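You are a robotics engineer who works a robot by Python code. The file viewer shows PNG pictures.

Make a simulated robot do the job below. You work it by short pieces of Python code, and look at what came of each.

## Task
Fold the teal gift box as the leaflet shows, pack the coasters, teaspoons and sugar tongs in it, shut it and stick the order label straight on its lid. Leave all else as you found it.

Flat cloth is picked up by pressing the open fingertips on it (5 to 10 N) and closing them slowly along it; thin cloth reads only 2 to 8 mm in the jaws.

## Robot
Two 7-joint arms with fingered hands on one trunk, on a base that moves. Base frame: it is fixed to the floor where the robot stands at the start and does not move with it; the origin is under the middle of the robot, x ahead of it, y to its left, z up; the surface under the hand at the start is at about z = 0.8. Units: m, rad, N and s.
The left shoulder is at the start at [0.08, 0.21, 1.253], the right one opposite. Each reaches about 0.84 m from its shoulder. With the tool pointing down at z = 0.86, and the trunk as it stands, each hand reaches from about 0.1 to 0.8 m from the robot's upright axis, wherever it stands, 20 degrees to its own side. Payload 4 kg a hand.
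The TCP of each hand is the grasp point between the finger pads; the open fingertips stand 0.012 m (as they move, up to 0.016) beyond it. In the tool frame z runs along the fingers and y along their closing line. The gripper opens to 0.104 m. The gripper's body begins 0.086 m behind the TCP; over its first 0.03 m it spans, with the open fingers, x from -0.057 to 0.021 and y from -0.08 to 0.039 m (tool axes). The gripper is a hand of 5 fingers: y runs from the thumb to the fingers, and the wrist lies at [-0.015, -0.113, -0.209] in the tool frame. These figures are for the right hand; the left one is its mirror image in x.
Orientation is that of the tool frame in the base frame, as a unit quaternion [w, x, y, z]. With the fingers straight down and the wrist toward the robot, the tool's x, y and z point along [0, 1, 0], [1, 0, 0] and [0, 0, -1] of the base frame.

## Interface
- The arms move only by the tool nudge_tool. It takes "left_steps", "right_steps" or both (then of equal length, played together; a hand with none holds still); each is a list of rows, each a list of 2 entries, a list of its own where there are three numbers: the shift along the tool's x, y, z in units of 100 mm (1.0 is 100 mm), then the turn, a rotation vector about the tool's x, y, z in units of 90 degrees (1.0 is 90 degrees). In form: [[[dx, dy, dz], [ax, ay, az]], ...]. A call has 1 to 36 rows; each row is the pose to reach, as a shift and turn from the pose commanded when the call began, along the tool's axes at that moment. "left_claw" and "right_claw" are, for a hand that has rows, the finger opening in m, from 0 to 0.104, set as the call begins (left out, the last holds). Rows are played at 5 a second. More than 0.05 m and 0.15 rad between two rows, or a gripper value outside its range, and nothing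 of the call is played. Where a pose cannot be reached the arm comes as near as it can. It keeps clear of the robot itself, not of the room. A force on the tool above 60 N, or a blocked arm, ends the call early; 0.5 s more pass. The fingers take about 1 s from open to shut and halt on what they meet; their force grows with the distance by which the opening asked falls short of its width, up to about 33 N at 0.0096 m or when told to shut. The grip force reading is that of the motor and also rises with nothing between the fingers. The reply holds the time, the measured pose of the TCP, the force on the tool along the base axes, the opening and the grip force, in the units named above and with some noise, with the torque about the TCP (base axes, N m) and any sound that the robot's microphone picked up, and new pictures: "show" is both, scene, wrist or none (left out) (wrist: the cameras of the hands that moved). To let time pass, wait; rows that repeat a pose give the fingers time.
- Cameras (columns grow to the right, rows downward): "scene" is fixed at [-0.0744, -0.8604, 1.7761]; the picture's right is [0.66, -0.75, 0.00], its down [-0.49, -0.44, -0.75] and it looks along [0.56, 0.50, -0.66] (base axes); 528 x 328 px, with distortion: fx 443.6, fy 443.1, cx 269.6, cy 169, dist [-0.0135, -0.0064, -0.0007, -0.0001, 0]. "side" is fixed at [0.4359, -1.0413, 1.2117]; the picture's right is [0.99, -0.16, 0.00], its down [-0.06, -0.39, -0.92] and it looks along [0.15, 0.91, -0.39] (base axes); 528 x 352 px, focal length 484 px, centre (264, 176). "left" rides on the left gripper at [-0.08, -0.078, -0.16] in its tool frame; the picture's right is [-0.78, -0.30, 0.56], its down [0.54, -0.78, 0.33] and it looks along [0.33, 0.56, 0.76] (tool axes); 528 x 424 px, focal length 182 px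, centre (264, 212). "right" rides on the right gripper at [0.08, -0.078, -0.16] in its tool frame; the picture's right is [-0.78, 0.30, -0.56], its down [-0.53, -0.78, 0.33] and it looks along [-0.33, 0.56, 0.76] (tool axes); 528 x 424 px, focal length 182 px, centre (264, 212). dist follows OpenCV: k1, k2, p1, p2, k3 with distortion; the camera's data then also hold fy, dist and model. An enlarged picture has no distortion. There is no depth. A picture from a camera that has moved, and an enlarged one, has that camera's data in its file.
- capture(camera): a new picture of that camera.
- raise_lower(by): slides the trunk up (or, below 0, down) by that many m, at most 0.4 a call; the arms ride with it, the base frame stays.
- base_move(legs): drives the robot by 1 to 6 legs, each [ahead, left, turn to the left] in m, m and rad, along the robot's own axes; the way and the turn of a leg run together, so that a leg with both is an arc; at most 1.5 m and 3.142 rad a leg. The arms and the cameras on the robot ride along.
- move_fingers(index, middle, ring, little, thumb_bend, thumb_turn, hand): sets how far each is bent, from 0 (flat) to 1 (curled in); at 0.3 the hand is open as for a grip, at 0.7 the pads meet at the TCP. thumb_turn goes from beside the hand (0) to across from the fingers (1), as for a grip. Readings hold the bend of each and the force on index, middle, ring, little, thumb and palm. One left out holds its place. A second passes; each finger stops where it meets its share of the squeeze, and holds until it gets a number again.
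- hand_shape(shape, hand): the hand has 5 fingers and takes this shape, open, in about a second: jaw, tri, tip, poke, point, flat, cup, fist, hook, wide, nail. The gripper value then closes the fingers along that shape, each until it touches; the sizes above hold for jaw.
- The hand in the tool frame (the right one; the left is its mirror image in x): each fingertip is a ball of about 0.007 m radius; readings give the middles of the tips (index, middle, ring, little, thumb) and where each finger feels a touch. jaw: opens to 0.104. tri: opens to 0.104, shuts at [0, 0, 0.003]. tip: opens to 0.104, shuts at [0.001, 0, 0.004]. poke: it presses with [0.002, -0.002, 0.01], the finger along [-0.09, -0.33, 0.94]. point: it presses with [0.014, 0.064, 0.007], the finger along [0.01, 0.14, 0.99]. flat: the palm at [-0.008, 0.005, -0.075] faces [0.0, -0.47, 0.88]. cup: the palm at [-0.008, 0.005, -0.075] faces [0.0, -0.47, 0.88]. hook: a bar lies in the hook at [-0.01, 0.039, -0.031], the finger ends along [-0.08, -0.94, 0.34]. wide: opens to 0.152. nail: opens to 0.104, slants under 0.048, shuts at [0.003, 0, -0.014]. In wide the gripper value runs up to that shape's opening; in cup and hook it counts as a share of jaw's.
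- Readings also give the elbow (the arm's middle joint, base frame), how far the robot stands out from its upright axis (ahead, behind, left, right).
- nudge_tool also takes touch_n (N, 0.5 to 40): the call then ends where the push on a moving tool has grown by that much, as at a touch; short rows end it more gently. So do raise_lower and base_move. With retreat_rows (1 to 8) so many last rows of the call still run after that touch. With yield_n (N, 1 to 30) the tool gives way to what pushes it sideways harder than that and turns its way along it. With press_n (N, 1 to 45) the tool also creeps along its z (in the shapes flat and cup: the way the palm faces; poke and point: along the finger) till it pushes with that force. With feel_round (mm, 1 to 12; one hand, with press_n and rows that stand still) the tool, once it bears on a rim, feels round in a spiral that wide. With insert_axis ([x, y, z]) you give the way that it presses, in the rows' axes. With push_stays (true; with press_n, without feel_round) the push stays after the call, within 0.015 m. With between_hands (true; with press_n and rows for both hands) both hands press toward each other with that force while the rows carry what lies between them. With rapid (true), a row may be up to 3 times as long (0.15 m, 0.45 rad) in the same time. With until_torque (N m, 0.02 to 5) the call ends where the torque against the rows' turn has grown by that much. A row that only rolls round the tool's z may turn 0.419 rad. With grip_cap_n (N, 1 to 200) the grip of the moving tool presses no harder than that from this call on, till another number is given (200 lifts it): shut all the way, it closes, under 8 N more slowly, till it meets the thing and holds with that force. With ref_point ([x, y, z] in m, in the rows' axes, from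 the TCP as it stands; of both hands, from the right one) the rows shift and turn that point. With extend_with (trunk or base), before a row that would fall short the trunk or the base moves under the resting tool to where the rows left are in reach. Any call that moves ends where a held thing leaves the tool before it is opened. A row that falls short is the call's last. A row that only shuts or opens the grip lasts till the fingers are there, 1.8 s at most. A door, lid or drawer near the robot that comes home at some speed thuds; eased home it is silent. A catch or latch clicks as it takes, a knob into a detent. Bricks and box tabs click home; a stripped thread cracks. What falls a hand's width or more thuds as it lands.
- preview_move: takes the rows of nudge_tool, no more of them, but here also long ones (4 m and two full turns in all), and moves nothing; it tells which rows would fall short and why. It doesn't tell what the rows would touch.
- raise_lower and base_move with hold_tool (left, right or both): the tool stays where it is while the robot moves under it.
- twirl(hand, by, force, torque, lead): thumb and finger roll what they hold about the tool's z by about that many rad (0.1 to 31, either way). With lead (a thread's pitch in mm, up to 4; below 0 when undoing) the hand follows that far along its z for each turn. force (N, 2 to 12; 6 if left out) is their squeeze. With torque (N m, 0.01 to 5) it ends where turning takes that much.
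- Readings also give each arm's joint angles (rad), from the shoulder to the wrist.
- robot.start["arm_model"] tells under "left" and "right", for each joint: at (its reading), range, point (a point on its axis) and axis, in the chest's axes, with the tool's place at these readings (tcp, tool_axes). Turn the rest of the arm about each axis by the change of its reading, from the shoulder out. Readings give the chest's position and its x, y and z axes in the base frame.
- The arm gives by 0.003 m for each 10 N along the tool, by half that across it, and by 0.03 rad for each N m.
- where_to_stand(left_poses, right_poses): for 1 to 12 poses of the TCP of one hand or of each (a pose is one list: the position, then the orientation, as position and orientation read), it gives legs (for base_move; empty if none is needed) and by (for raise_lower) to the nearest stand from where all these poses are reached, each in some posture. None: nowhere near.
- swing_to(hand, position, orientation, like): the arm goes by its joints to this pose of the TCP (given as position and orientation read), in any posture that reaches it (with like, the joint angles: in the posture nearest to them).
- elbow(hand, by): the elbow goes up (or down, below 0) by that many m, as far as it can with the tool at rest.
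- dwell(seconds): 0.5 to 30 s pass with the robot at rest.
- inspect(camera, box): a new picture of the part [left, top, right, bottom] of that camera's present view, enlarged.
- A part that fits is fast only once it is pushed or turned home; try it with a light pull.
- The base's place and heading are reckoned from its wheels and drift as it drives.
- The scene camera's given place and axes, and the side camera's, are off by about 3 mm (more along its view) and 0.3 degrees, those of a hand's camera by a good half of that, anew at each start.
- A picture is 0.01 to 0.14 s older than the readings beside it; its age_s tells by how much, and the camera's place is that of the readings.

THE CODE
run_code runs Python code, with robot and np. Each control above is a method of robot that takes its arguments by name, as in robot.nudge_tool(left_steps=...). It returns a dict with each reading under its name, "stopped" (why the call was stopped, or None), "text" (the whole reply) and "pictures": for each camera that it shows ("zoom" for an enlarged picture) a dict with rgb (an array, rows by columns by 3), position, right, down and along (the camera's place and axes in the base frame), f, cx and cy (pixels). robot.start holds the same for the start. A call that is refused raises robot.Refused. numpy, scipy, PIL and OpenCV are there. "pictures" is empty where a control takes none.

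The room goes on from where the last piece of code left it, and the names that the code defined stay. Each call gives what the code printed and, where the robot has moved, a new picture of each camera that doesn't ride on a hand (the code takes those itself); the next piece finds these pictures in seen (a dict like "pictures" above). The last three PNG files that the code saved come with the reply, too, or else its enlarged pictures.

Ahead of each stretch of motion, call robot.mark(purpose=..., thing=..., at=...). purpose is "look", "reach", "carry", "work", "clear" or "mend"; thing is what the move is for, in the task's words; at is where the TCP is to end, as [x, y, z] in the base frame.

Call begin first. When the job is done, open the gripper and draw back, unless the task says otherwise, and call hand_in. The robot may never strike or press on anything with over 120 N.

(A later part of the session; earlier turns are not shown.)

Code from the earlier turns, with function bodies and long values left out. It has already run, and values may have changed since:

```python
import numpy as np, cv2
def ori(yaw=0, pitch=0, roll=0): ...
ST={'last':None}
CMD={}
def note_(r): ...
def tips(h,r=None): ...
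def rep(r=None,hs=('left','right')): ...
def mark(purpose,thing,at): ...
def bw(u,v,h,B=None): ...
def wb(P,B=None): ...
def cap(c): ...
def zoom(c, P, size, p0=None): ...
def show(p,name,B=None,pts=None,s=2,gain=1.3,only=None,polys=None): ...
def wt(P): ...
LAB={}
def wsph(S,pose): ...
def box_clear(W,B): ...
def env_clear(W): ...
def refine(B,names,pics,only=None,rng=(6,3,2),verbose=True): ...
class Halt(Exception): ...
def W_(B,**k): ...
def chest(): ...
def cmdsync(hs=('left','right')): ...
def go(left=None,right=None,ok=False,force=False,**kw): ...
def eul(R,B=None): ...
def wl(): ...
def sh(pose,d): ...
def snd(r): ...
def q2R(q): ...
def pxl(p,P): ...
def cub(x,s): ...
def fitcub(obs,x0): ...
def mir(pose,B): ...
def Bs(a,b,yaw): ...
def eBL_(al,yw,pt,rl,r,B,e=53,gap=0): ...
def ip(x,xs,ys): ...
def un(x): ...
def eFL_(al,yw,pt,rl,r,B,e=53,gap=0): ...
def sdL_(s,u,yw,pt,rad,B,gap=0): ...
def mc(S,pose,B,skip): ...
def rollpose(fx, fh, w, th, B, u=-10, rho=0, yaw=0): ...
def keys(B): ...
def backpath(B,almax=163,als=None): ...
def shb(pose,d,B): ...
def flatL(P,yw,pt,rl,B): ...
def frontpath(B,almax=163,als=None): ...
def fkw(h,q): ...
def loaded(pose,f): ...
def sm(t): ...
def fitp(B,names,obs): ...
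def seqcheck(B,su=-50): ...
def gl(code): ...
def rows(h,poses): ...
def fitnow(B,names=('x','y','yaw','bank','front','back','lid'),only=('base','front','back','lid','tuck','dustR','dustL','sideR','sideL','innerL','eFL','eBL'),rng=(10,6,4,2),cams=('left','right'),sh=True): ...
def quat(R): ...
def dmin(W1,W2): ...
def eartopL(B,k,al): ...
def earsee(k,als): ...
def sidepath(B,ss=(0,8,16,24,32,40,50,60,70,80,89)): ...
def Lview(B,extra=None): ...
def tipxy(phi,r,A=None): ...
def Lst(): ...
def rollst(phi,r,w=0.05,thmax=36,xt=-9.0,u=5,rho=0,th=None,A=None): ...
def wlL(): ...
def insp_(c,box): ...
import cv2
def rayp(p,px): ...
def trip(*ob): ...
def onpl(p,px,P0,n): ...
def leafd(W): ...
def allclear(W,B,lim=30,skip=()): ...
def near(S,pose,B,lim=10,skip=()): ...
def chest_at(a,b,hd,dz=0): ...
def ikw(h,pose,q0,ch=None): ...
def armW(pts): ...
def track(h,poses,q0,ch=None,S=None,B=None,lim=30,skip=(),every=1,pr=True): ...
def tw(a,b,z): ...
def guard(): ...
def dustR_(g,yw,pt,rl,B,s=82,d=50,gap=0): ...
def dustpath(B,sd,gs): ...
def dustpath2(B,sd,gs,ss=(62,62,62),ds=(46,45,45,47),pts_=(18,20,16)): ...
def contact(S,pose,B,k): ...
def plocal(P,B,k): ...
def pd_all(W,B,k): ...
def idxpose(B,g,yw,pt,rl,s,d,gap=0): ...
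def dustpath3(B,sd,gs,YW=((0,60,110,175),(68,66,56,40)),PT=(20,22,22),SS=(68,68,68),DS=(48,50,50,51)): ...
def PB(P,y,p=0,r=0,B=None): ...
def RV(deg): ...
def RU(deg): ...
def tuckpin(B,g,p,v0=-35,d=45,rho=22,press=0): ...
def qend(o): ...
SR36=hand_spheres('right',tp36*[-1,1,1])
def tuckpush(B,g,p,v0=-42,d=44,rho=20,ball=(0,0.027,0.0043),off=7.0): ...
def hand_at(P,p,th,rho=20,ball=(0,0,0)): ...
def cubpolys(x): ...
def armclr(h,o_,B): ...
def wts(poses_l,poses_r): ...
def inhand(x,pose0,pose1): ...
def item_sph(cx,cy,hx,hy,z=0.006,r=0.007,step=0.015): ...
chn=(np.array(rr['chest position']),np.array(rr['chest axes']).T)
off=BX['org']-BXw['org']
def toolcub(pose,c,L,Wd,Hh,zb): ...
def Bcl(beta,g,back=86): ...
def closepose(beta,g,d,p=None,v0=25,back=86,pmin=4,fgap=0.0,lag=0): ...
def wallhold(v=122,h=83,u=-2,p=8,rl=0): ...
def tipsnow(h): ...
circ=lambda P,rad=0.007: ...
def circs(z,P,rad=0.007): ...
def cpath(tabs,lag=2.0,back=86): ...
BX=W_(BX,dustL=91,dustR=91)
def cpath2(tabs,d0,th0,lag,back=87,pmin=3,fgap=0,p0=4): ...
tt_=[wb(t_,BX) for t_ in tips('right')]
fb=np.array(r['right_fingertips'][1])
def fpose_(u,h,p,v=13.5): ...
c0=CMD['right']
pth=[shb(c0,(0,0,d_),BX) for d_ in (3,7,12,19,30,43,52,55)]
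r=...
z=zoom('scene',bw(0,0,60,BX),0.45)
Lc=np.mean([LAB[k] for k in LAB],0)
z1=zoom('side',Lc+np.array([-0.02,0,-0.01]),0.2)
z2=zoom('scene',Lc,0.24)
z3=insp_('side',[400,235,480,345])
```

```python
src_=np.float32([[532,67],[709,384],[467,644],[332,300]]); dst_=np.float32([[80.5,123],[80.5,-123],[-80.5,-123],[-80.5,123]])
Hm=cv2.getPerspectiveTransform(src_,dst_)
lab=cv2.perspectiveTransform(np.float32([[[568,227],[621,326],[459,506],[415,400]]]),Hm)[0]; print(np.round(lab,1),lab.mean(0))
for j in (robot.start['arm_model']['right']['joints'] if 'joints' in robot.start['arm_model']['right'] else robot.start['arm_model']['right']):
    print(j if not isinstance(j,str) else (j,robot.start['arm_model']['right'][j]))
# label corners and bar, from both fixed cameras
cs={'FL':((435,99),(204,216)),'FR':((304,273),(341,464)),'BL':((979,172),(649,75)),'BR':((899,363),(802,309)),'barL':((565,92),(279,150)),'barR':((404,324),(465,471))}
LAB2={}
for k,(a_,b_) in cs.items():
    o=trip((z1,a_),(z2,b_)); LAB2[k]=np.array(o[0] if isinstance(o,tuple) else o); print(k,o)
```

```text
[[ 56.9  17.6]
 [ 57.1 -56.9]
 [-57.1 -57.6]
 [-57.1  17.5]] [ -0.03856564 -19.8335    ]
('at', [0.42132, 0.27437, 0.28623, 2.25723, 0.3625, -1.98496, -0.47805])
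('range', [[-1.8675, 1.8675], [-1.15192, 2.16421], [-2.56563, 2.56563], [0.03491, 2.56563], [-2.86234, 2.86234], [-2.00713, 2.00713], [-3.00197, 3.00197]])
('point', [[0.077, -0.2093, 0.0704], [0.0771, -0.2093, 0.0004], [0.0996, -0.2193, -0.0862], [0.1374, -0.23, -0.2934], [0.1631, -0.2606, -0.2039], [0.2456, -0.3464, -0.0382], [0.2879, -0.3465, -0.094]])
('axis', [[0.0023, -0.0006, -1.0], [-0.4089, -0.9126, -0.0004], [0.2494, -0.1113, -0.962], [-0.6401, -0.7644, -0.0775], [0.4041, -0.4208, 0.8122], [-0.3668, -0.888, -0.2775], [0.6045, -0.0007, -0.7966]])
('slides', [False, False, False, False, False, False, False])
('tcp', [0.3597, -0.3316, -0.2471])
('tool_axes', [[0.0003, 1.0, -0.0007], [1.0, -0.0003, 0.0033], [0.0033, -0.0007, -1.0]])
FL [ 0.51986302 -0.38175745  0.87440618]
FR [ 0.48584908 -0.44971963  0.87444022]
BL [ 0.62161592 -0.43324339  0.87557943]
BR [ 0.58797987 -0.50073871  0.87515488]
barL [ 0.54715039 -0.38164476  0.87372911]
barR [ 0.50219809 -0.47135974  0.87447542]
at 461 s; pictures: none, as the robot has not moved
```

```python
pics=[cap('left'),cap('right'),zoom('scene',bw(0,0,80,BX),0.5)]
Bs_=refine(W_(BX,back=85.5,lid=96.5,tuck=84,front=85),('x','y','yaw','back','lid','front'),pics,only=('base','front','back','lid','sideR','sideL','stripR','stripL'),rng=(6,4,3,2))
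show(pics[1],'a.png',Bs_,only=('front','lid','sideL','sideR','back'))
Lnear=(LAB2['FL']+LAB2['FR'])/2+off; Lfar=(LAB2['BL']+LAB2['BR'])/2+off
e1=un((Lfar-Lnear)*[1,1,0]); e2=np.cross([0,0,1],e1); LY=np.degrees(np.arctan2(e1[1],e1[0])); print(LY,np.linalg.norm(Lfar-Lnear))
def labpick(p=70,back=0,Ln=None):
    Ln=Lnear if Ln is None else Ln
    R=ori(LY,p,0); return (Ln+e1*(0.011-back)+e2*0.004-R@np.array([0,0,0.0035]),R)
gL_=labpick(); preLab=sh(labpick(back=0.05),(0,0,0.004))
rr=ST['last']; qR_=np.array(rr['right_joint angles'])
sols=[]
rng_=np.random.default_rng(0)
for i in range(40):
    q0=np.array([-0.5,0.1,0.3,1.6,0,0.8,0])+rng_.normal(0,0.4,7)
    o=ikw('right',preLab,q0,chn)
    if o[1]<1e-4: sols.append(np.round(o[0],2))
for s_ in sorted(sols,key=lambda s:np.abs(s-qR_).sum())[:10]: print(s_)
print(qR_)
```

```text
refine {'x': 638.9, 'y': 36.7, 'yaw': -6.5, 'back': 88.8, 'lid': 93.2, 'front': 81.7} n 855 med 0.41
-26.691519738340048 0.11410456622243222
[ 0.16 -0.06  0.36  1.19 -0.3   0.77  0.31]
[ 0.11 -0.07  0.4   1.19 -0.29  0.77  0.3 ]
[ 0.11 -0.07  0.4   1.19 -0.29  0.77  0.3 ]
[-0.04 -0.07  0.54  1.19 -0.26  0.77  0.29]
[-0.07 -0.07  0.56  1.19 -0.26  0.77  0.28]
[-0.15 -0.08  0.63  1.19 -0.24  0.76  0.27]
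[-0.15 -0.08  0.63  1.19 -0.24  0.76  0.27]
[-0.26 -0.08  0.72  1.19 -0.21  0.76  0.26]
[-0.22 -0.08  0.69  1.19 -0.22  0.76  0.26]
[-0.24 -0.08  0.71  1.19 -0.22  0.76  0.26]
[-0.85   0.681  0.243  1.283 -0.499 -1.351  0.508]
at 464 s; pictures: a.png
```

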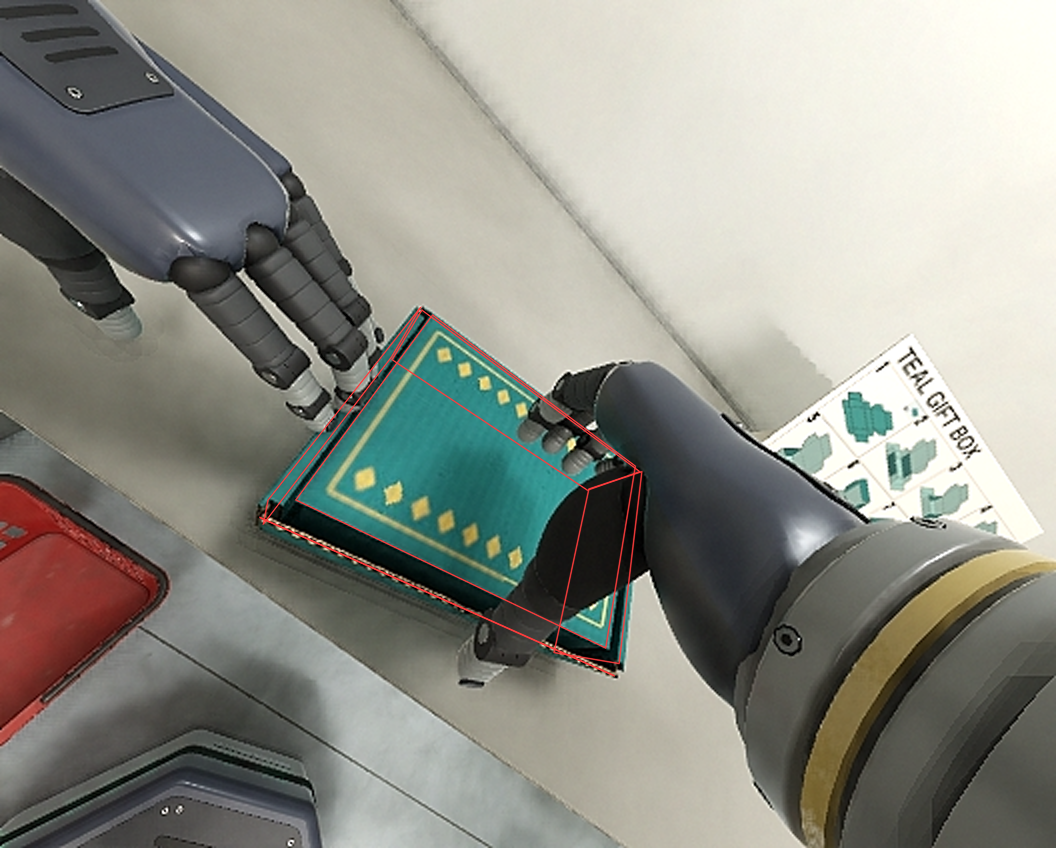

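```python
import inspect
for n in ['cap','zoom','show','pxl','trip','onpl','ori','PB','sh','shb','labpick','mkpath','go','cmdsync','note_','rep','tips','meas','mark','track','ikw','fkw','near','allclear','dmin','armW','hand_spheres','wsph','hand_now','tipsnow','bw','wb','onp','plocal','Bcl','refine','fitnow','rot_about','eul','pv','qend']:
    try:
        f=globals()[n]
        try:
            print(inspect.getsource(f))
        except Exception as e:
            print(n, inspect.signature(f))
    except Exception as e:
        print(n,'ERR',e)
```

```text
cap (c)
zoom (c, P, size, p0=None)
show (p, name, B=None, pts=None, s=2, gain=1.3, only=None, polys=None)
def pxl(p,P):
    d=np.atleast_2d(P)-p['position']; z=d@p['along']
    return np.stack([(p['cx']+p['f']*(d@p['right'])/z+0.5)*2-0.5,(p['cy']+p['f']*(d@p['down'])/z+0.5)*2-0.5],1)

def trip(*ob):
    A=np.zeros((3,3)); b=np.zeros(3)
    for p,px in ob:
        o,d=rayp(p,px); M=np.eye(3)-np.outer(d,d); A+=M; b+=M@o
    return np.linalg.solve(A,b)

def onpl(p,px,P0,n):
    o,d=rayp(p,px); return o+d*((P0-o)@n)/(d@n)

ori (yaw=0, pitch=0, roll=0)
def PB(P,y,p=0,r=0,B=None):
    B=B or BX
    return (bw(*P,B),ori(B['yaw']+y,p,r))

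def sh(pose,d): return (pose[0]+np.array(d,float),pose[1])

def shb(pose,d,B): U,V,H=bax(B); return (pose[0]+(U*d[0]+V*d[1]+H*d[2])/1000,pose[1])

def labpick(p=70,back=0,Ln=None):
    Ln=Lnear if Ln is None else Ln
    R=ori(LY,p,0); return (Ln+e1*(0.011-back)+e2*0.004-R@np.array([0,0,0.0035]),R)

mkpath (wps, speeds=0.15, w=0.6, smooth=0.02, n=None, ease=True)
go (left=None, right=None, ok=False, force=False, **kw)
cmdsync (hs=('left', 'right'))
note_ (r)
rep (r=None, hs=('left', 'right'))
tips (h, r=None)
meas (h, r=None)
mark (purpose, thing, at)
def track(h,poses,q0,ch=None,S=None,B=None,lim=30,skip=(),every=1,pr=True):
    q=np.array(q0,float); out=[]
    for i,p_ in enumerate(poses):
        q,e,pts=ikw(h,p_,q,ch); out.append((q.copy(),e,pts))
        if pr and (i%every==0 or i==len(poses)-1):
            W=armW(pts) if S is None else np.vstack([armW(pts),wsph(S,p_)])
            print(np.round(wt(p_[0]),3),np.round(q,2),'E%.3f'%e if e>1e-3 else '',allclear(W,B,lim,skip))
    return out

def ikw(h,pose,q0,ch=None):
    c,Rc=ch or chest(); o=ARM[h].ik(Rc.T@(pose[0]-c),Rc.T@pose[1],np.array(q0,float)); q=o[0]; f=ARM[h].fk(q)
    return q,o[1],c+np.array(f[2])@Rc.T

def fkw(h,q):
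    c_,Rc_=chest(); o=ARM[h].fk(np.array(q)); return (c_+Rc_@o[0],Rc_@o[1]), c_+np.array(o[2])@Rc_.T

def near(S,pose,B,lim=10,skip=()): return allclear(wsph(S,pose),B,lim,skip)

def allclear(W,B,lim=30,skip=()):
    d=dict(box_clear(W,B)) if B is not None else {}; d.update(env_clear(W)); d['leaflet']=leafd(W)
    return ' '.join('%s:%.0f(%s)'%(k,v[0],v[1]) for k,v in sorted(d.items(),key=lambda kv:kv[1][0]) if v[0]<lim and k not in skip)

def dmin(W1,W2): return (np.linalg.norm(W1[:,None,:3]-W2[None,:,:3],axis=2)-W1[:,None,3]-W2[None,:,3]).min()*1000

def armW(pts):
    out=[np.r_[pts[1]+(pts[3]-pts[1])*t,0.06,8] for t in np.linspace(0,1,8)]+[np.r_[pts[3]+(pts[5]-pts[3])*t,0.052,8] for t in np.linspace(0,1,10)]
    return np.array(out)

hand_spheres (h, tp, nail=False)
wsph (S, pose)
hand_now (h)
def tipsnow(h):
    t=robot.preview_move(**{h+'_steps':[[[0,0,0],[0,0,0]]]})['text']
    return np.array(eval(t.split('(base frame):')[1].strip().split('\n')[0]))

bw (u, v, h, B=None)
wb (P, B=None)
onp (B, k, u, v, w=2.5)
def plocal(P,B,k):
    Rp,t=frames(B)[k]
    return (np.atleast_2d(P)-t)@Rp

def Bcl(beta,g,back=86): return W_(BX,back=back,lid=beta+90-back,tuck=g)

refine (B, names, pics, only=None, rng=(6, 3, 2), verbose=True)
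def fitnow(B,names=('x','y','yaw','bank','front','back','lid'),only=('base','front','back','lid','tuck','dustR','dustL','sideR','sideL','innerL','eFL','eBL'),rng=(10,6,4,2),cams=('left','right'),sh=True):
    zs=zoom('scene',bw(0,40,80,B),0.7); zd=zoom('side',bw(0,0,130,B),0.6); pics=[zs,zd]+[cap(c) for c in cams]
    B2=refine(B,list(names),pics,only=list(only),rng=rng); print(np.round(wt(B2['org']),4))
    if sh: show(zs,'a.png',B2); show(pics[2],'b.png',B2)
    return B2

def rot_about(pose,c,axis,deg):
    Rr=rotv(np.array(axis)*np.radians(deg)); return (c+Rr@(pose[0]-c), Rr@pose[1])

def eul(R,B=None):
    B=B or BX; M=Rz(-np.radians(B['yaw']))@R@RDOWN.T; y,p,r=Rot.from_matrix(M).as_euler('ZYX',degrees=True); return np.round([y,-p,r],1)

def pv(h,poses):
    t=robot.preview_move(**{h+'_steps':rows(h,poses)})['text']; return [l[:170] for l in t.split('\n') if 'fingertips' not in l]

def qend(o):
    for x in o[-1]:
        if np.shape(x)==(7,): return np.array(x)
at 464 s; pictures: none, as the robot has not moved
```

```python
ps=cap('scene'); pd=cap('side'); pr_=cap('right')
show(ps,'a.png'); show(pd,'b.png'); show(pr_,'c.png')
print(np.round(Lnear,4),np.round(Lfar,4),np.round(e1,3),np.round(e2,3),LY); print(np.round(LAB2,4))
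print(BX)
print(Bs_)
print(CMD)
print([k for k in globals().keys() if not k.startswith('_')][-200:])
```

```text
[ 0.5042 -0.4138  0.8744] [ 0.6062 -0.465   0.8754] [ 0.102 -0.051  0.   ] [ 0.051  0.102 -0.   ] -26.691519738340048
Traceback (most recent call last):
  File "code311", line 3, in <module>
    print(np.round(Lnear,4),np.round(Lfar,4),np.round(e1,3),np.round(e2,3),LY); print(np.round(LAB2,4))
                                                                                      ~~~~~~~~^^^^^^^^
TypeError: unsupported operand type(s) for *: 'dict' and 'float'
at 467 s; pictures: a.png, b.png, c.png
```

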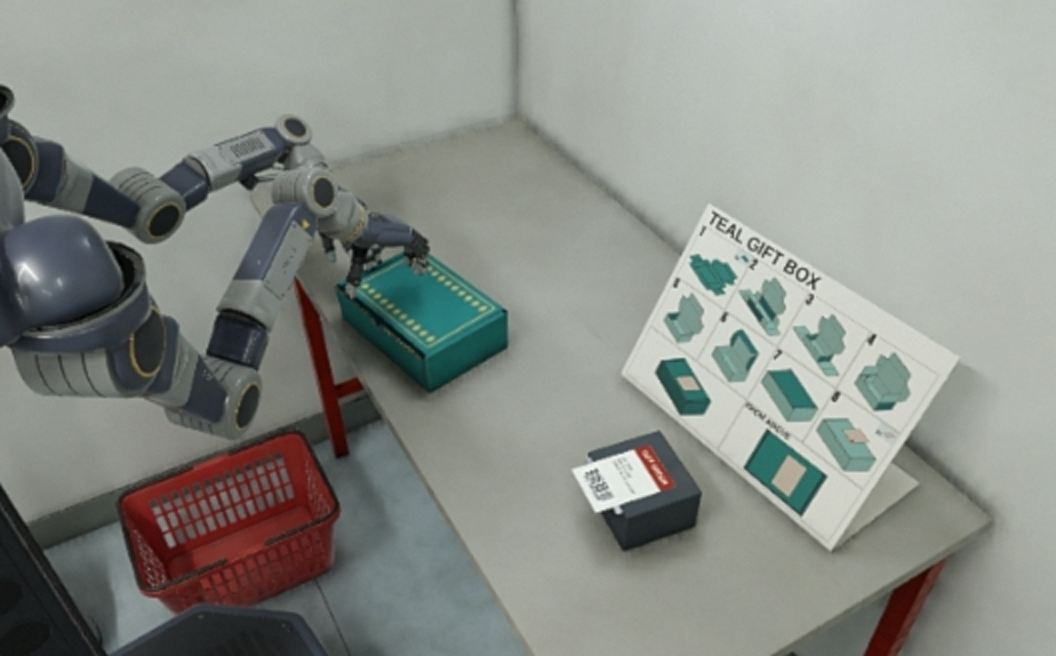

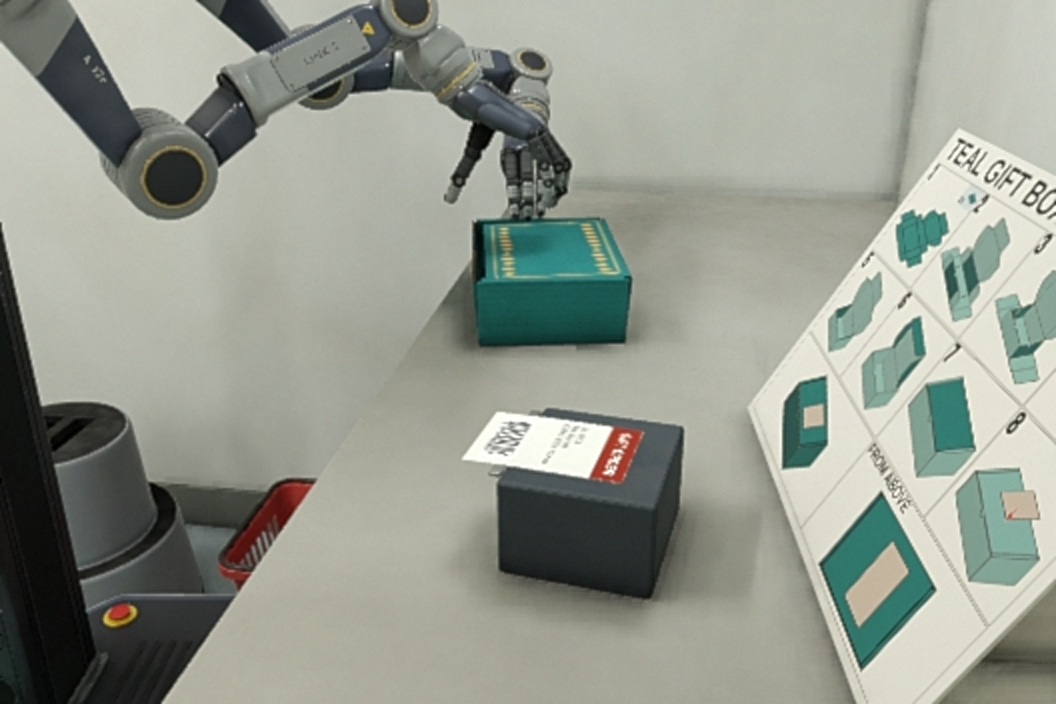

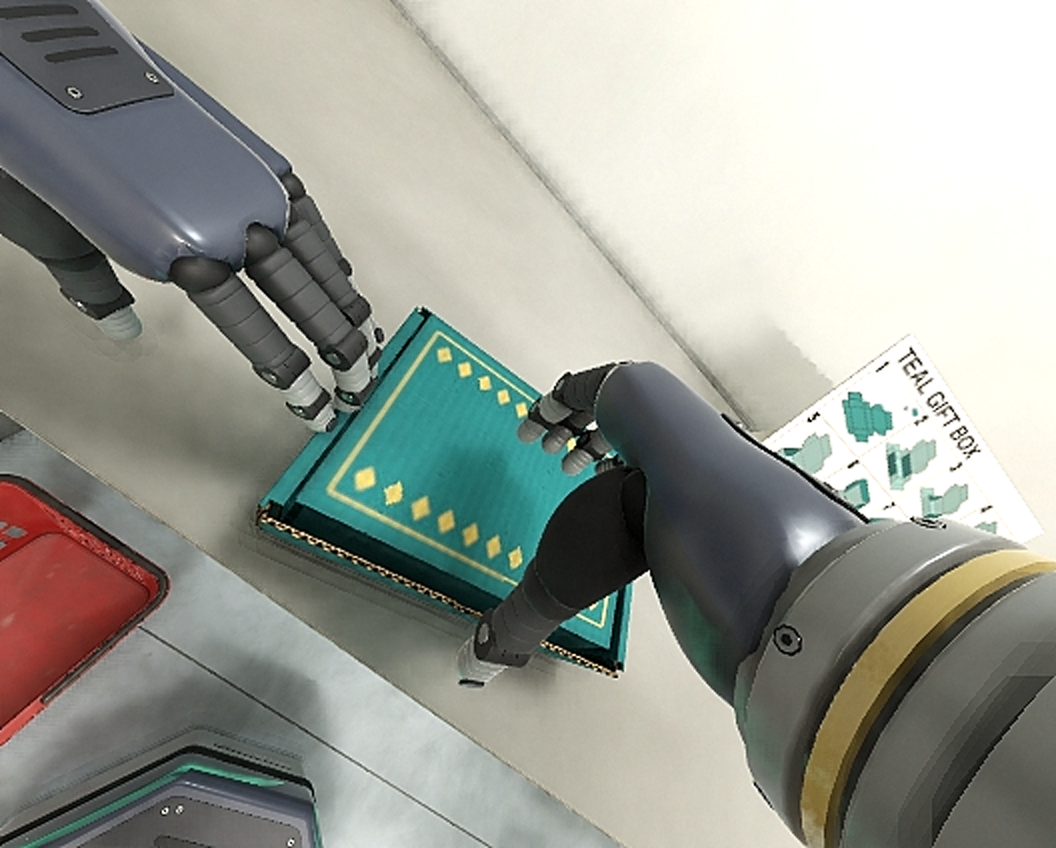

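```python
print(LAB2)
print(BX); print(Bs_); print(CMD)
print(np.linalg.norm(e1), un(np.array([3.,4,0])))
try: print(gL_, preLab)
except Exception as e: print(e)
z1=insp_('scene',[365,195,435,265]); z2=insp_('side',[400,235,480,340]); z3=insp_('side',[465,220,528,300])
show(z1,'a.png'); show(z2,'b.png'); show(z3,'c.png')
```

```text
{'FL': array([ 0.51986302, -0.38175745,  0.87440618]), 'FR': array([ 0.48584908, -0.44971963,  0.87444022]), 'BL': array([ 0.62161592, -0.43324339,  0.87557943]), 'BR': array([ 0.58797987, -0.50073871,  0.87515488]), 'barL': array([ 0.54715039, -0.38164476,  0.87372911]), 'barR': array([ 0.50219809, -0.47135974,  0.87447542])}
{'org': array([0.63430314, 0.03832953, 0.7996    ]), 'yaw': -6.248021942784744, 'front': 85.17701250864033, 'eFL': 90, 'eFR': 90, 'tilt': 0, 'tu': 0, 'back': 85.12668036563684, 'lid': 2.2104809410721193, 'tuck': 49.77114855436978, 'dustR': 91, 'eBR': 90, 'sideR': 90, 'sideL': 90, 'bank': 0.0008779813938740813, 'stripR': 85, 'innerR': 95, 'eBL': 90, 'stripL': 88, 'innerL': 92, 'dustL': 91}
{'org': array([0.63887524, 0.03670069, 0.7996    ]), 'yaw': -6.460735753348973, 'front': 81.73738944312814, 'eFL': 90, 'eFR': 90, 'tilt': 0, 'tu': 0, 'back': 88.7681047256035, 'lid': 93.21241845460703, 'tuck': 84, 'dustR': 91, 'eBR': 90, 'sideR': 90, 'sideL': 90, 'bank': 0.0008779813938740813, 'stripR': 85, 'innerR': 95, 'eBL': 90, 'stripL': 88, 'innerL': 92, 'dustL': 91}
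{'left': (array([0.6278 , 0.219  , 0.84665]), array([[ 0.99223595, -0.10448696, -0.06745591],
       [-0.11950468, -0.95121658, -0.2844392 ],
       [-0.034445  ,  0.29029209, -0.95631796]])), 'right': (array([0.60203076, 0.06580502, 0.92886272]), array([[ 0.10883256,  0.99345454,  0.0346922 ],
       [ 0.9940601 , -0.10876626, -0.0037982 ],
       [ 0.        ,  0.0348995 , -0.99939083]]))}
0.11410066159914112 [3. 4. 0.]
(array([ 0.50262366, -0.41244615,  0.87562027]), array([[ 0.44918677,  0.30557375,  0.83955698],
       [ 0.89343788, -0.15363092, -0.42209749],
       [ 0.        ,  0.93969262, -0.34202014]])) (array([ 0.49752656, -0.40988352,  0.87962027]), array([[ 0.44918677,  0.30557375,  0.83955698],
       [ 0.89343788, -0.15363092, -0.42209749],
       [ 0.        ,  0.93969262, -0.34202014]]))
at 469 s; pictures: a.png, b.png, c.png
```

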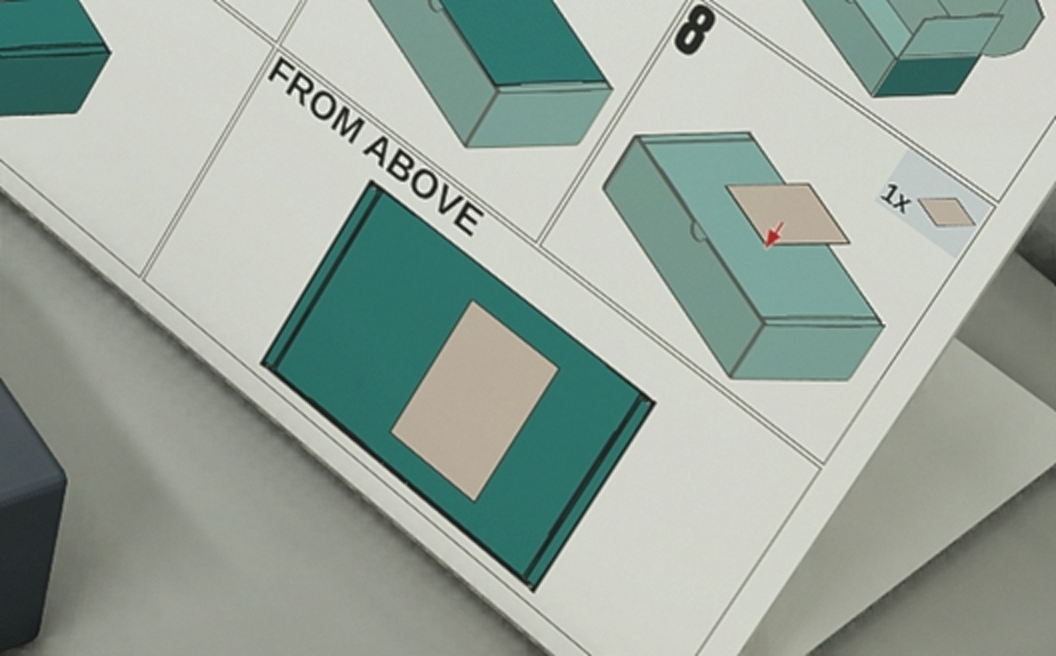

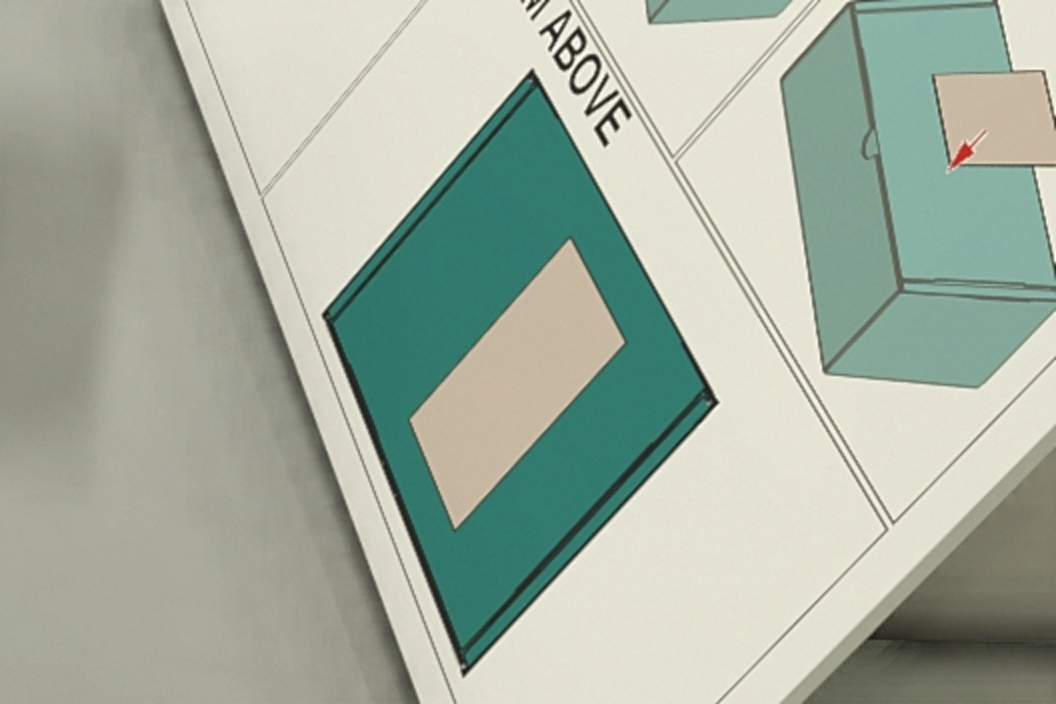

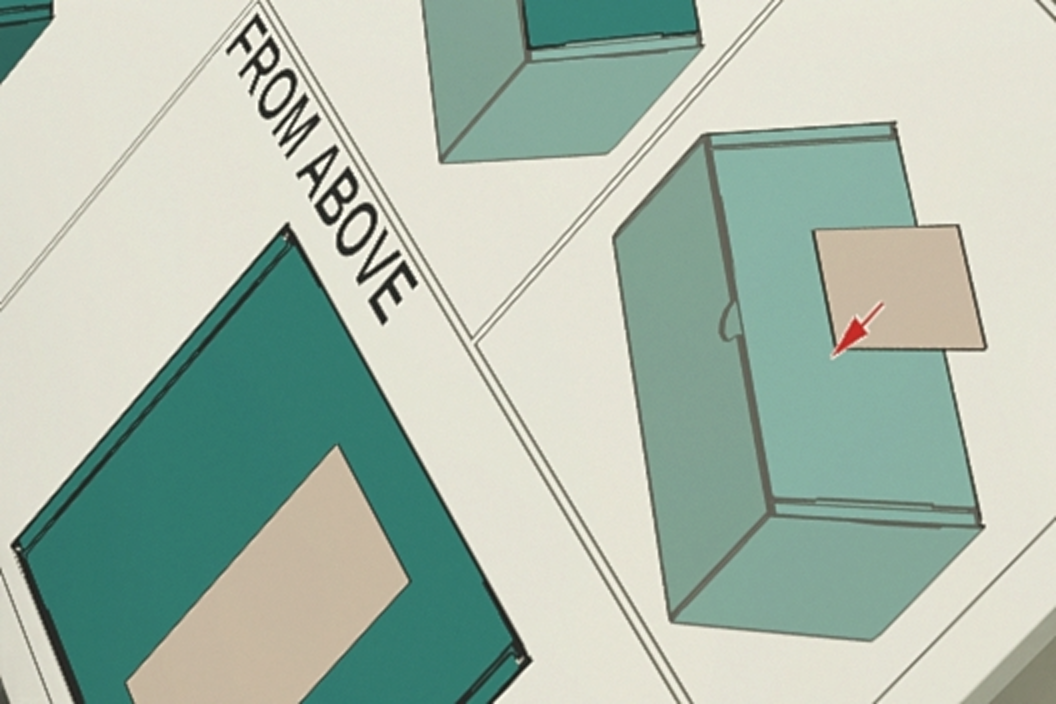

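```python
import cv2
def unit(v): v=np.array(v,float); return v/np.linalg.norm(v)
e1=unit([e1[0],e1[1],0]); e2=np.array([-e1[1],e1[0],0])
gL_=labpick(70); preLab=sh(labpick(70,back=0.05),[0,0,0.004])
print(e1,e2,gL_[0],preLab[0],wt(preLab[0]))
for box,lab in [([(372,181),(655,403),(534,591),(262,362)],[(472,299),(558,369),(475,501),(391,431)]),([(532,71),(718,402),(464,676),(323,315)],[(570,237),(625,343),(455,530),(409,421)])]:
    H=cv2.getPerspectiveTransform(np.float32(box),np.float32([(-.5,.5),(.5,.5),(.5,-.5),(-.5,-.5)]))
    L=cv2.perspectiveTransform(np.float32([lab]),H)[0]; w=(L[1,0]+L[2,0]-L[0,0]-L[3,0])/2; l=(L[0,1]+L[1,1]-L[2,1]-L[3,1])/2
    print(np.round(L,3).tolist(), 'box W,L',76/w,114/l,'centre mm',L.mean(0)*[76/w,114/l])
import dis
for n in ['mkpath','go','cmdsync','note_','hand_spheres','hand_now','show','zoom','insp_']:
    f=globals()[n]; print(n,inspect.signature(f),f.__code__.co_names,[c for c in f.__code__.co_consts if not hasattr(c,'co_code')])
print(robot.start['arm_model']['right'])
```

```text
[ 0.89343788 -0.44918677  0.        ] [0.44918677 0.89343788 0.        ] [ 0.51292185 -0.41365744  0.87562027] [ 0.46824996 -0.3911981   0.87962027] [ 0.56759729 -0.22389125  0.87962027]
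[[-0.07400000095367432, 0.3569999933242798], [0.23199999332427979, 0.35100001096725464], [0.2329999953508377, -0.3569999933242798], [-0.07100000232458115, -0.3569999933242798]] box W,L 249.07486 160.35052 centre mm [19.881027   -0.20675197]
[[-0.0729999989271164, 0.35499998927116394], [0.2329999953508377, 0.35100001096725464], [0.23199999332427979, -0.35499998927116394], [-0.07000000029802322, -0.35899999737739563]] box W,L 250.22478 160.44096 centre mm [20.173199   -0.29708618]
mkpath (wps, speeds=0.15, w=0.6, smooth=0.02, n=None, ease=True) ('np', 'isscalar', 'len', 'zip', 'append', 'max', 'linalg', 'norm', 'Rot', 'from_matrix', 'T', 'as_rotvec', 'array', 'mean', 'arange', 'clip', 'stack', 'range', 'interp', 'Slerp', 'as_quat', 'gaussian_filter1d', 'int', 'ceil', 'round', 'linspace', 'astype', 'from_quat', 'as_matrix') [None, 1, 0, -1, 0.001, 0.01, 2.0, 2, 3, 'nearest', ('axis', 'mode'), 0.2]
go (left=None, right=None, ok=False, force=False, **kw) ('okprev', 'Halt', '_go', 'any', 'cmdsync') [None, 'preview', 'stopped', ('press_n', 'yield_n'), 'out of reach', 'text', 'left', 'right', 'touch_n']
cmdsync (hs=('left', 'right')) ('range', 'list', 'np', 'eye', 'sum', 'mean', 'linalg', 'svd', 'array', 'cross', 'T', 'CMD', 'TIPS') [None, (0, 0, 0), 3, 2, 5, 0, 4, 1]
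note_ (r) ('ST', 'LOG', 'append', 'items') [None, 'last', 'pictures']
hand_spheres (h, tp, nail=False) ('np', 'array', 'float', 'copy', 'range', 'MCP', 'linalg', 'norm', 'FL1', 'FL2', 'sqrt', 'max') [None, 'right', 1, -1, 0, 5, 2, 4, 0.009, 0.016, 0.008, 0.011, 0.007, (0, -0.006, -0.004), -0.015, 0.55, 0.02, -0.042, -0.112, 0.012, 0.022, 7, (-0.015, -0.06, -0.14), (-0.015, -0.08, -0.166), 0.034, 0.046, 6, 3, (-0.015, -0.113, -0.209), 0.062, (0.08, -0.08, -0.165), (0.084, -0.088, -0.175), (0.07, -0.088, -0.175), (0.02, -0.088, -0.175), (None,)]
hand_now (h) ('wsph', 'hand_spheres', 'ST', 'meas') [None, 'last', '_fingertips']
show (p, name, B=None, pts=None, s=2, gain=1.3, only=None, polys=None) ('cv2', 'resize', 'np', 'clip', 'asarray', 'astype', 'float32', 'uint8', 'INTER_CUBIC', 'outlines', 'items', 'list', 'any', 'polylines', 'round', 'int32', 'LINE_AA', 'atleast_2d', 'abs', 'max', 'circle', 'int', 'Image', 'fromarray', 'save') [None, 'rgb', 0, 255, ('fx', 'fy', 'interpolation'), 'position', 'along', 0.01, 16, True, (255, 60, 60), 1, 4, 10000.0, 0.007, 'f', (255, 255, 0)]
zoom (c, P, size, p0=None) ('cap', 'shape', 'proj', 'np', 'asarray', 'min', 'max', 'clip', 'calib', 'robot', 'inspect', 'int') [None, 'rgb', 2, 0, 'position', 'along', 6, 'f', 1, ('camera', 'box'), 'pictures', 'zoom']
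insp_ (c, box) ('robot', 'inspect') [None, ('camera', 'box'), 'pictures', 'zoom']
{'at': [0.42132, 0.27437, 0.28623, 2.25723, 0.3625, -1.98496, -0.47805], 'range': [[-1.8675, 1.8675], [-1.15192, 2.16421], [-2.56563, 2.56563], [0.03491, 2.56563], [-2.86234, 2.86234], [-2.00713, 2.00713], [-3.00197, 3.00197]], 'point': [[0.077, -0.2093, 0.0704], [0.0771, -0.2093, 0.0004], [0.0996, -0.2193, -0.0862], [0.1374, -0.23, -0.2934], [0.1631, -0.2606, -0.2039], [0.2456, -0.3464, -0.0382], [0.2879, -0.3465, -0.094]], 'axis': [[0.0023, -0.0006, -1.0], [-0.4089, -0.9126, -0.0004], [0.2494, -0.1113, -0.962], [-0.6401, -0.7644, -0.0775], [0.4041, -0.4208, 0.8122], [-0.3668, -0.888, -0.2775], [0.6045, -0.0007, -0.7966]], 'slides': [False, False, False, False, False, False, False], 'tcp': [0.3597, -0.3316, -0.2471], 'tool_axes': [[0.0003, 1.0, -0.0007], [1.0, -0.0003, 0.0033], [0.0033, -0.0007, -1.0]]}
at 469 s; pictures: none, as the robot has not moved
```

```python
r=ST['last']; print({k:r[k] for k in r if 'joint' in k})
qRn=np.array([r[k] for k in r if 'joint' in k and 'right' in k][0]); qLn=np.array([r[k] for k in r if 'joint' in k and 'left' in k][0])
BC=W_(BX,back=85.5,lid=96.5,tuck=84,front=85); BC['org']=bw(2.5,0,0)
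print(chest(),chn)
qP,eP,ptsP=ikw('right',preLab,[-0.2,-0.08,0.68,1.19,-0.23,0.76,0.26],chn); print(np.round(qP,2),eP)
def jl(q0,q1,S,n=12,B=BC,lim=60):
    for t in np.linspace(0,1,n+1):
        q=q0+(q1-q0)*t; po,pts=fkw('right',q); W=np.vstack([armW(pts),wsph(S,po)])
        print('%.2f'%t,np.round(wt(po[0]),3),eul(po[1]),'elb',np.round(wt(pts[3]),2),allclear(W,B,lim))
jl(qRn,qP,SR36)
print('approach'); o=track('right',[preLab,sh(labpick(70,0.025),[0,0,0.002]),gL_],qP,ch=chn,S=SR36,B=BC,lim=60)
print(np.round(SR36[:,:4],3).shape)
```

```text
{'left_joint angles': [0.55, 0.89, -0.37, 0.552, 1.236, -1.749, -1.859], 'right_joint angles': [-0.85, 0.681, 0.243, 1.283, -0.499, -1.351, 0.508], "right joints allow a turn about the tool's z of": [1.396, -2.269]}
(array([0.0564, 0.0621, 1.2525]), array([[ 0.9853,  0.1709,  0.0002],
       [-0.1709,  0.9853,  0.0005],
       [-0.0001, -0.0005,  1.    ]])) (array([0.0599, 0.0636, 1.2517]), array([[ 0.9853,  0.1708,  0.0026],
       [-0.1708,  0.9853,  0.0006],
       [-0.0025, -0.001 ,  1.    ]]))
[-0.21 -0.22  0.58  1.28 -0.03  0.77  0.15] 1.2942438404398939e-06
0.00 [0.548 0.252 0.931] [ 0.1  2.  -0.1] elb [0.23 0.03 1.01] lid:49(index) front:50(thumb) tuck:52(thumb)
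0.08 [0.577 0.234 0.908] [0.7 6.2 2. ] elb [0.23 0.01 1.  ] lid:25(thumb) tuck:36(thumb) front:45(thumb)
0.17 [0.602 0.212 0.887] [ 0.5 10.8  4. ] elb [ 0.22 -0.01  0.98] lid:2(thumb) tuck:42(thumb) dustR:44(little) innerR:46(little) stripR:47(little) back:48(middle) eBR:51(little) sideR:52(little) front:55(thumb)
0.25 [0.624 0.184 0.871] [-0.3 15.7  5.7] elb [ 0.21 -0.03  0.98] lid:-7(thumb) dustR:9(little) innerR:11(little) stripR:11(little) eBR:15(little) sideR:16(little) back:28(middle) tuck:48(thumb) base:52(thumb) eFR:53(thumb) table:54(thumb) front:59(thumb)
0.33 [0.642 0.151 0.857] [-1.8 20.9  7.2] elb [ 0.2  -0.05  0.97] lid:-8(thumb) sideR:-7(ring) stripR:-7(ring) eBR:-6(ring) innerR:-3(ring) dustR:-3(middle) eFR:16(thumb) back:17(middle) base:36(thumb) table:39(thumb) tuck:46(thumb) front:57(wrist)
0.42 [0.656 0.114 0.848] [-3.8 26.3  8.3] elb [ 0.19 -0.06  0.96] sideR:-1(index) stripR:1(index) eBR:2(index) innerR:5(index) eFR:7(thumb) dustR:10(index) lid:11(index) back:17(index) base:26(thumb) table:27(thumb) front:46(palm) tuck:50(palm)
0.50 [0.664 0.071 0.842] [-6.4 32.   9.2] elb [ 0.18 -0.08  0.96] table:19(thumb) sideR:43(index) stripR:45(thumb) eBR:46(index) eFR:46(thumb) spoons:49(little) innerR:49(index) base:49(thumb) back:52(index) dustR:54(index) lid:56(thumb) front:56(palm)
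0.58 [0.666 0.025 0.839] [-9.4 37.9  9.7] elb [ 0.16 -0.1   0.95] table:14(thumb) spoons:22(thumb) front:54(cam) sideR:56(cam) eFR:57(cam) stripR:58(cam)
0.67 [ 0.662 -0.025  0.841] [-12.6  44.    9.7] elb [ 0.14 -0.11  0.95] spoons:-4(thumb) table:14(thumb)
0.75 [ 0.65  -0.076  0.846] [-15.8  50.3   9.2] elb [ 0.12 -0.12  0.95] spoons:1(thumb) table:17(thumb) holder:41(palm) label:41(palm)
0.83 [ 0.63  -0.128  0.854] [-18.7  56.8   7.9] elb [ 0.1  -0.13  0.95] holder:4(little) label:4(little) table:24(thumb) spoons:51(thumb)
0.92 [ 0.602 -0.179  0.866] [-20.8  63.4   5.3] elb [ 0.08 -0.13  0.96] label:-0(middle) holder:2(thumb) table:35(thumb)
1.00 [ 0.566 -0.226  0.881] [-20.6  70.1   0.2] elb [ 0.06 -0.14  0.96] label:26(index) holder:27(index) table:49(thumb)
approach
[ 0.568 -0.224  0.88 ] [-0.21 -0.22  0.58  1.28 -0.03  0.77  0.15]  label:23(index) holder:24(index) table:47(thumb)
[ 0.592 -0.228  0.878] [-0.25 -0.12  0.67  1.21 -0.14  0.77  0.21]  holder:7(thumb) label:9(thumb) table:34(wrist)
[ 0.617 -0.231  0.876] [-0.25 -0.01  0.77  1.13 -0.3   0.78  0.29]  holder:-7(thumb) label:-7(thumb) table:18(wrist)
(135, 4)
at 469 s; pictures: none, as the robot has not moved
```

```python
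def minclear(W,B,skip=('spoons','coasters','tongs','coaster')):
    d=dict(box_clear(W,B)); d.update(env_clear(W)); d['leaflet']=leafd(W)
    k=min((k for k in d if k not in skip),key=lambda k:d[k][0]); return d[k][0],k
print(list(env_clear(wsph(SR36,preLab)).keys()))
yT=np.degrees(-0.171)
res=[]
preLab=sh(labpick(70,back=0.055),[0,0,0.006])
qP,eP,_=ikw('right',preLab,qP)
for a in (0.48,0.52,0.56):
  for b in (0.12,0.05,-0.02,-0.1):
    for z in (0.97,1.0,1.03):
      for p in (10,30,45):
        mid=(tw(a,b,z),ori(-16,p,0))
        q=qRn.copy()
        for t in (0.33,0.66,1):
            q,e,pts=ikw('right',(CMD['right'][0]*(1-t)+mid[0]*t,ori(-6-10*t,2+(p-2)*t,0)),q)
        if e>1e-3: continue
        cl=(1e9,''); L=0; prev=None
        for t in np.linspace(0,1,9):
            po,pts=fkw('right',q+(qP-q)*t)
            if t<0.95: cl=min(cl,minclear(np.vstack([armW(pts),wsph(SR36,po)]),BC))
            if prev is not None: L+=np.linalg.norm(po[0]-prev)
            prev=po[0]
        res.append((a,b,z,p,round(cl[0]),cl[1],round(L+np.linalg.norm(mid[0]-CMD['right'][0]),3),np.round(q,2)))
for x in sorted([x for x in res if x[4]>28],key=lambda x:x[6])[:14]: print(x)
zz=zoom('side',Lnear+e1*0.03,0.2); show(zz,'a.png'); zz2=zoom('scene',Lnear+e1*0.03,0.22); show(zz2,'b.png')
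```

```text
['table', 'holder', 'spoons', 'wall', 'tongs', 'label', 'coasters', 'foot']
(0.52, -0.1, 1.0, 45, 30, 'label', np.float64(0.557), array([-0.55, -0.5 ,  0.5 ,  2.19, -0.46, -0.4 ,  0.69]))
(0.48, -0.1, 1.0, 45, 30, 'label', np.float64(0.594), array([-0.5 , -0.68,  0.37,  2.27, -0.79, -0.38,  1.04]))
(0.48, -0.1, 1.03, 45, 33, 'label', np.float64(0.609), array([-0.55, -0.66,  0.44,  2.36, -0.58, -0.47,  0.84]))
at 473 s; pictures: a.png, b.png
```

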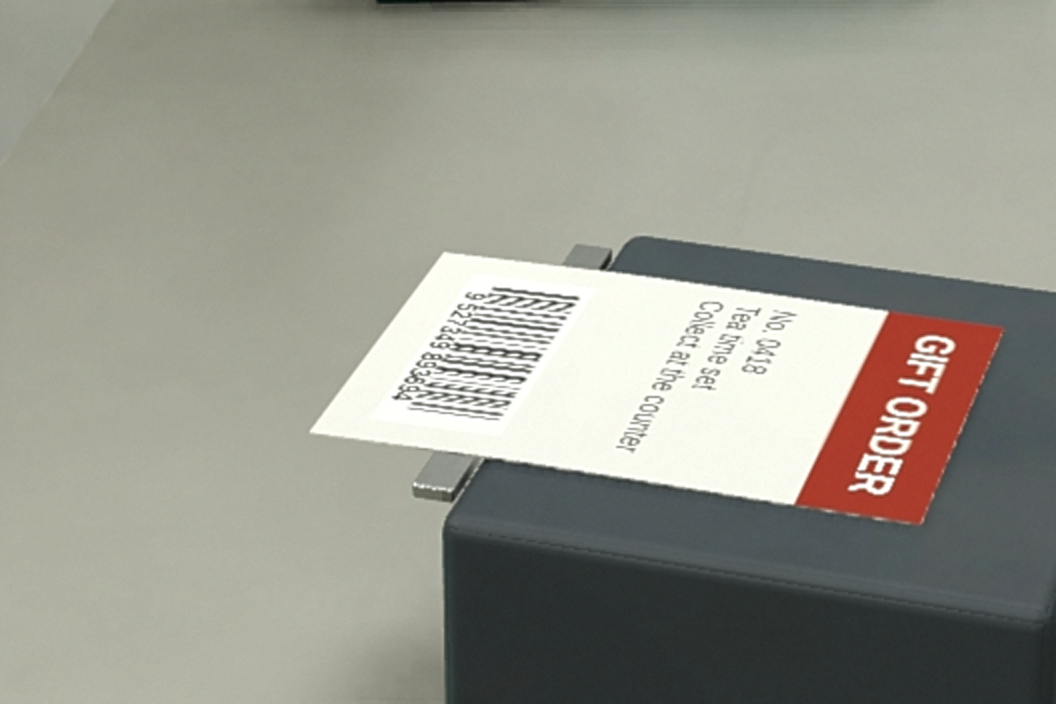

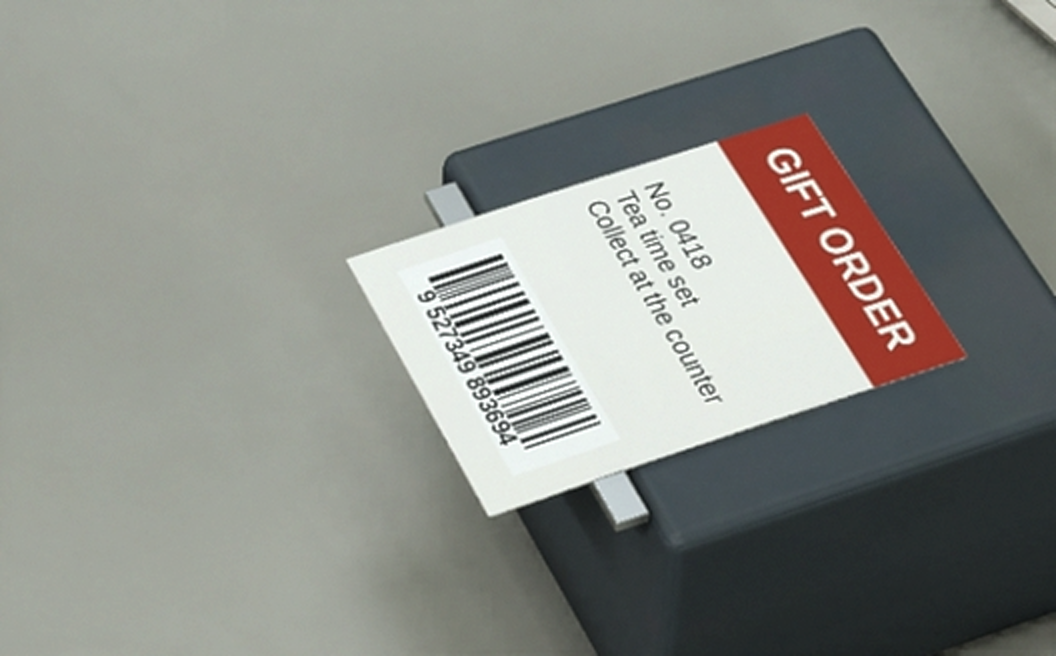

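```python
res=[]
for bk,sd,up in [(0.055,0.0,0.006),(0.07,0.0,0.015),(0.07,0.03,0.02),(0.08,0.02,0.02),(0.06,0.05,0.025)]:
  end=sh(labpick(70,back=bk),e2*sd+np.array([0,0,up])); qE,eE,_=ikw('right',end,qP)
  for a in (0.5,0.54):
   for b in (0.04,-0.03,-0.1):
    for z in (0.95,0.975,1.0):
      for p in (35,50):
        mid=(tw(a,b,z),ori(-16,p,0))
        q=qRn.copy()
        for t in (0.33,0.66,1):
            q,e,pts=ikw('right',(CMD['right'][0]*(1-t)+mid[0]*t,ori(-6-10*t,2+(p-2)*t,0)),q)
        if e>1e-3: continue
        cl=(1e9,''); L=0; prev=None
        for t in np.linspace(0,1,9):
            po,pts=fkw('right',q+(qE-q)*t)
            cl=min(cl,minclear(np.vstack([armW(pts),wsph(SR36,po)]),BC))
            if prev is not None: L+=np.linalg.norm(po[0]-prev)
            prev=po[0]
        res.append((bk,sd,up,a,b,z,p,round(cl[0]),cl[1],round(float(L+np.linalg.norm(mid[0]-CMD['right'][0])+np.linalg.norm(end[0]-gL_[0])),3),np.round(q,2)))
for x in sorted([x for x in res if x[7]>35],key=lambda x:x[9])[:14]: print(x)
```

```text
(0.06, 0.05, 0.025, 0.54, -0.1, 0.95, 35, 36, 'holder', 0.554, array([-0.58, -0.35,  0.58,  2.07, -0.13, -0.54,  0.34]))
(0.07, 0.03, 0.02, 0.54, -0.1, 0.95, 35, 40, 'holder', 0.562, array([-0.58, -0.35,  0.58,  2.07, -0.13, -0.54,  0.34]))
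(0.06, 0.05, 0.025, 0.54, -0.03, 0.95, 35, 36, 'holder', 0.566, array([-0.67, -0.26,  0.39,  2.04, -0.55, -0.69,  0.68]))
(0.06, 0.05, 0.025, 0.54, 0.04, 0.95, 35, 36, 'holder', 0.571, array([-0.79, -0.12,  0.29,  1.95, -0.8 , -0.85,  0.85]))
(0.06, 0.05, 0.025, 0.54, -0.1, 0.975, 35, 36, 'holder', 0.572, array([-0.55, -0.31,  0.59,  2.14, -0.06, -0.64,  0.24]))
(0.07, 0.03, 0.02, 0.54, -0.03, 0.95, 35, 41, 'label', 0.573, array([-0.67, -0.26,  0.39,  2.04, -0.55, -0.69,  0.68]))
(0.08, 0.02, 0.02, 0.54, -0.1, 0.95, 35, 46, 'label', 0.574, array([-0.58, -0.35,  0.58,  2.07, -0.13, -0.54,  0.34]))
(0.06, 0.05, 0.025, 0.54, -0.03, 0.975, 35, 36, 'holder', 0.578, array([-0.66, -0.22,  0.4 ,  2.11, -0.48, -0.76,  0.57]))
(0.07, 0.03, 0.02, 0.54, 0.04, 0.95, 35, 41, 'label', 0.581, array([-0.79, -0.12,  0.29,  1.95, -0.8 , -0.85,  0.85]))
(0.07, 0.03, 0.02, 0.54, -0.1, 0.975, 35, 37, 'holder', 0.581, array([-0.55, -0.31,  0.59,  2.14, -0.06, -0.64,  0.24]))
(0.06, 0.05, 0.025, 0.54, -0.1, 0.95, 50, 36, 'holder', 0.583, array([-0.17, -0.41,  0.23,  1.95, -1.1 , -0.07,  1.2 ]))
(0.08, 0.02, 0.02, 0.54, -0.03, 0.95, 35, 44, 'label', 0.584, array([-0.67, -0.26,  0.39,  2.04, -0.55, -0.69,  0.68]))
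(0.06, 0.05, 0.025, 0.54, 0.04, 0.975, 35, 36, 'holder', 0.584, array([-0.79, -0.08,  0.29,  2.01, -0.74, -0.91,  0.75]))
(0.07, 0.03, 0.02, 0.54, -0.03, 0.975, 35, 43, 'label', 0.587, array([-0.66, -0.22,  0.4 ,  2.11, -0.48, -0.76,  0.57]))
at 473 s; pictures: none, as the robot has not moved
```

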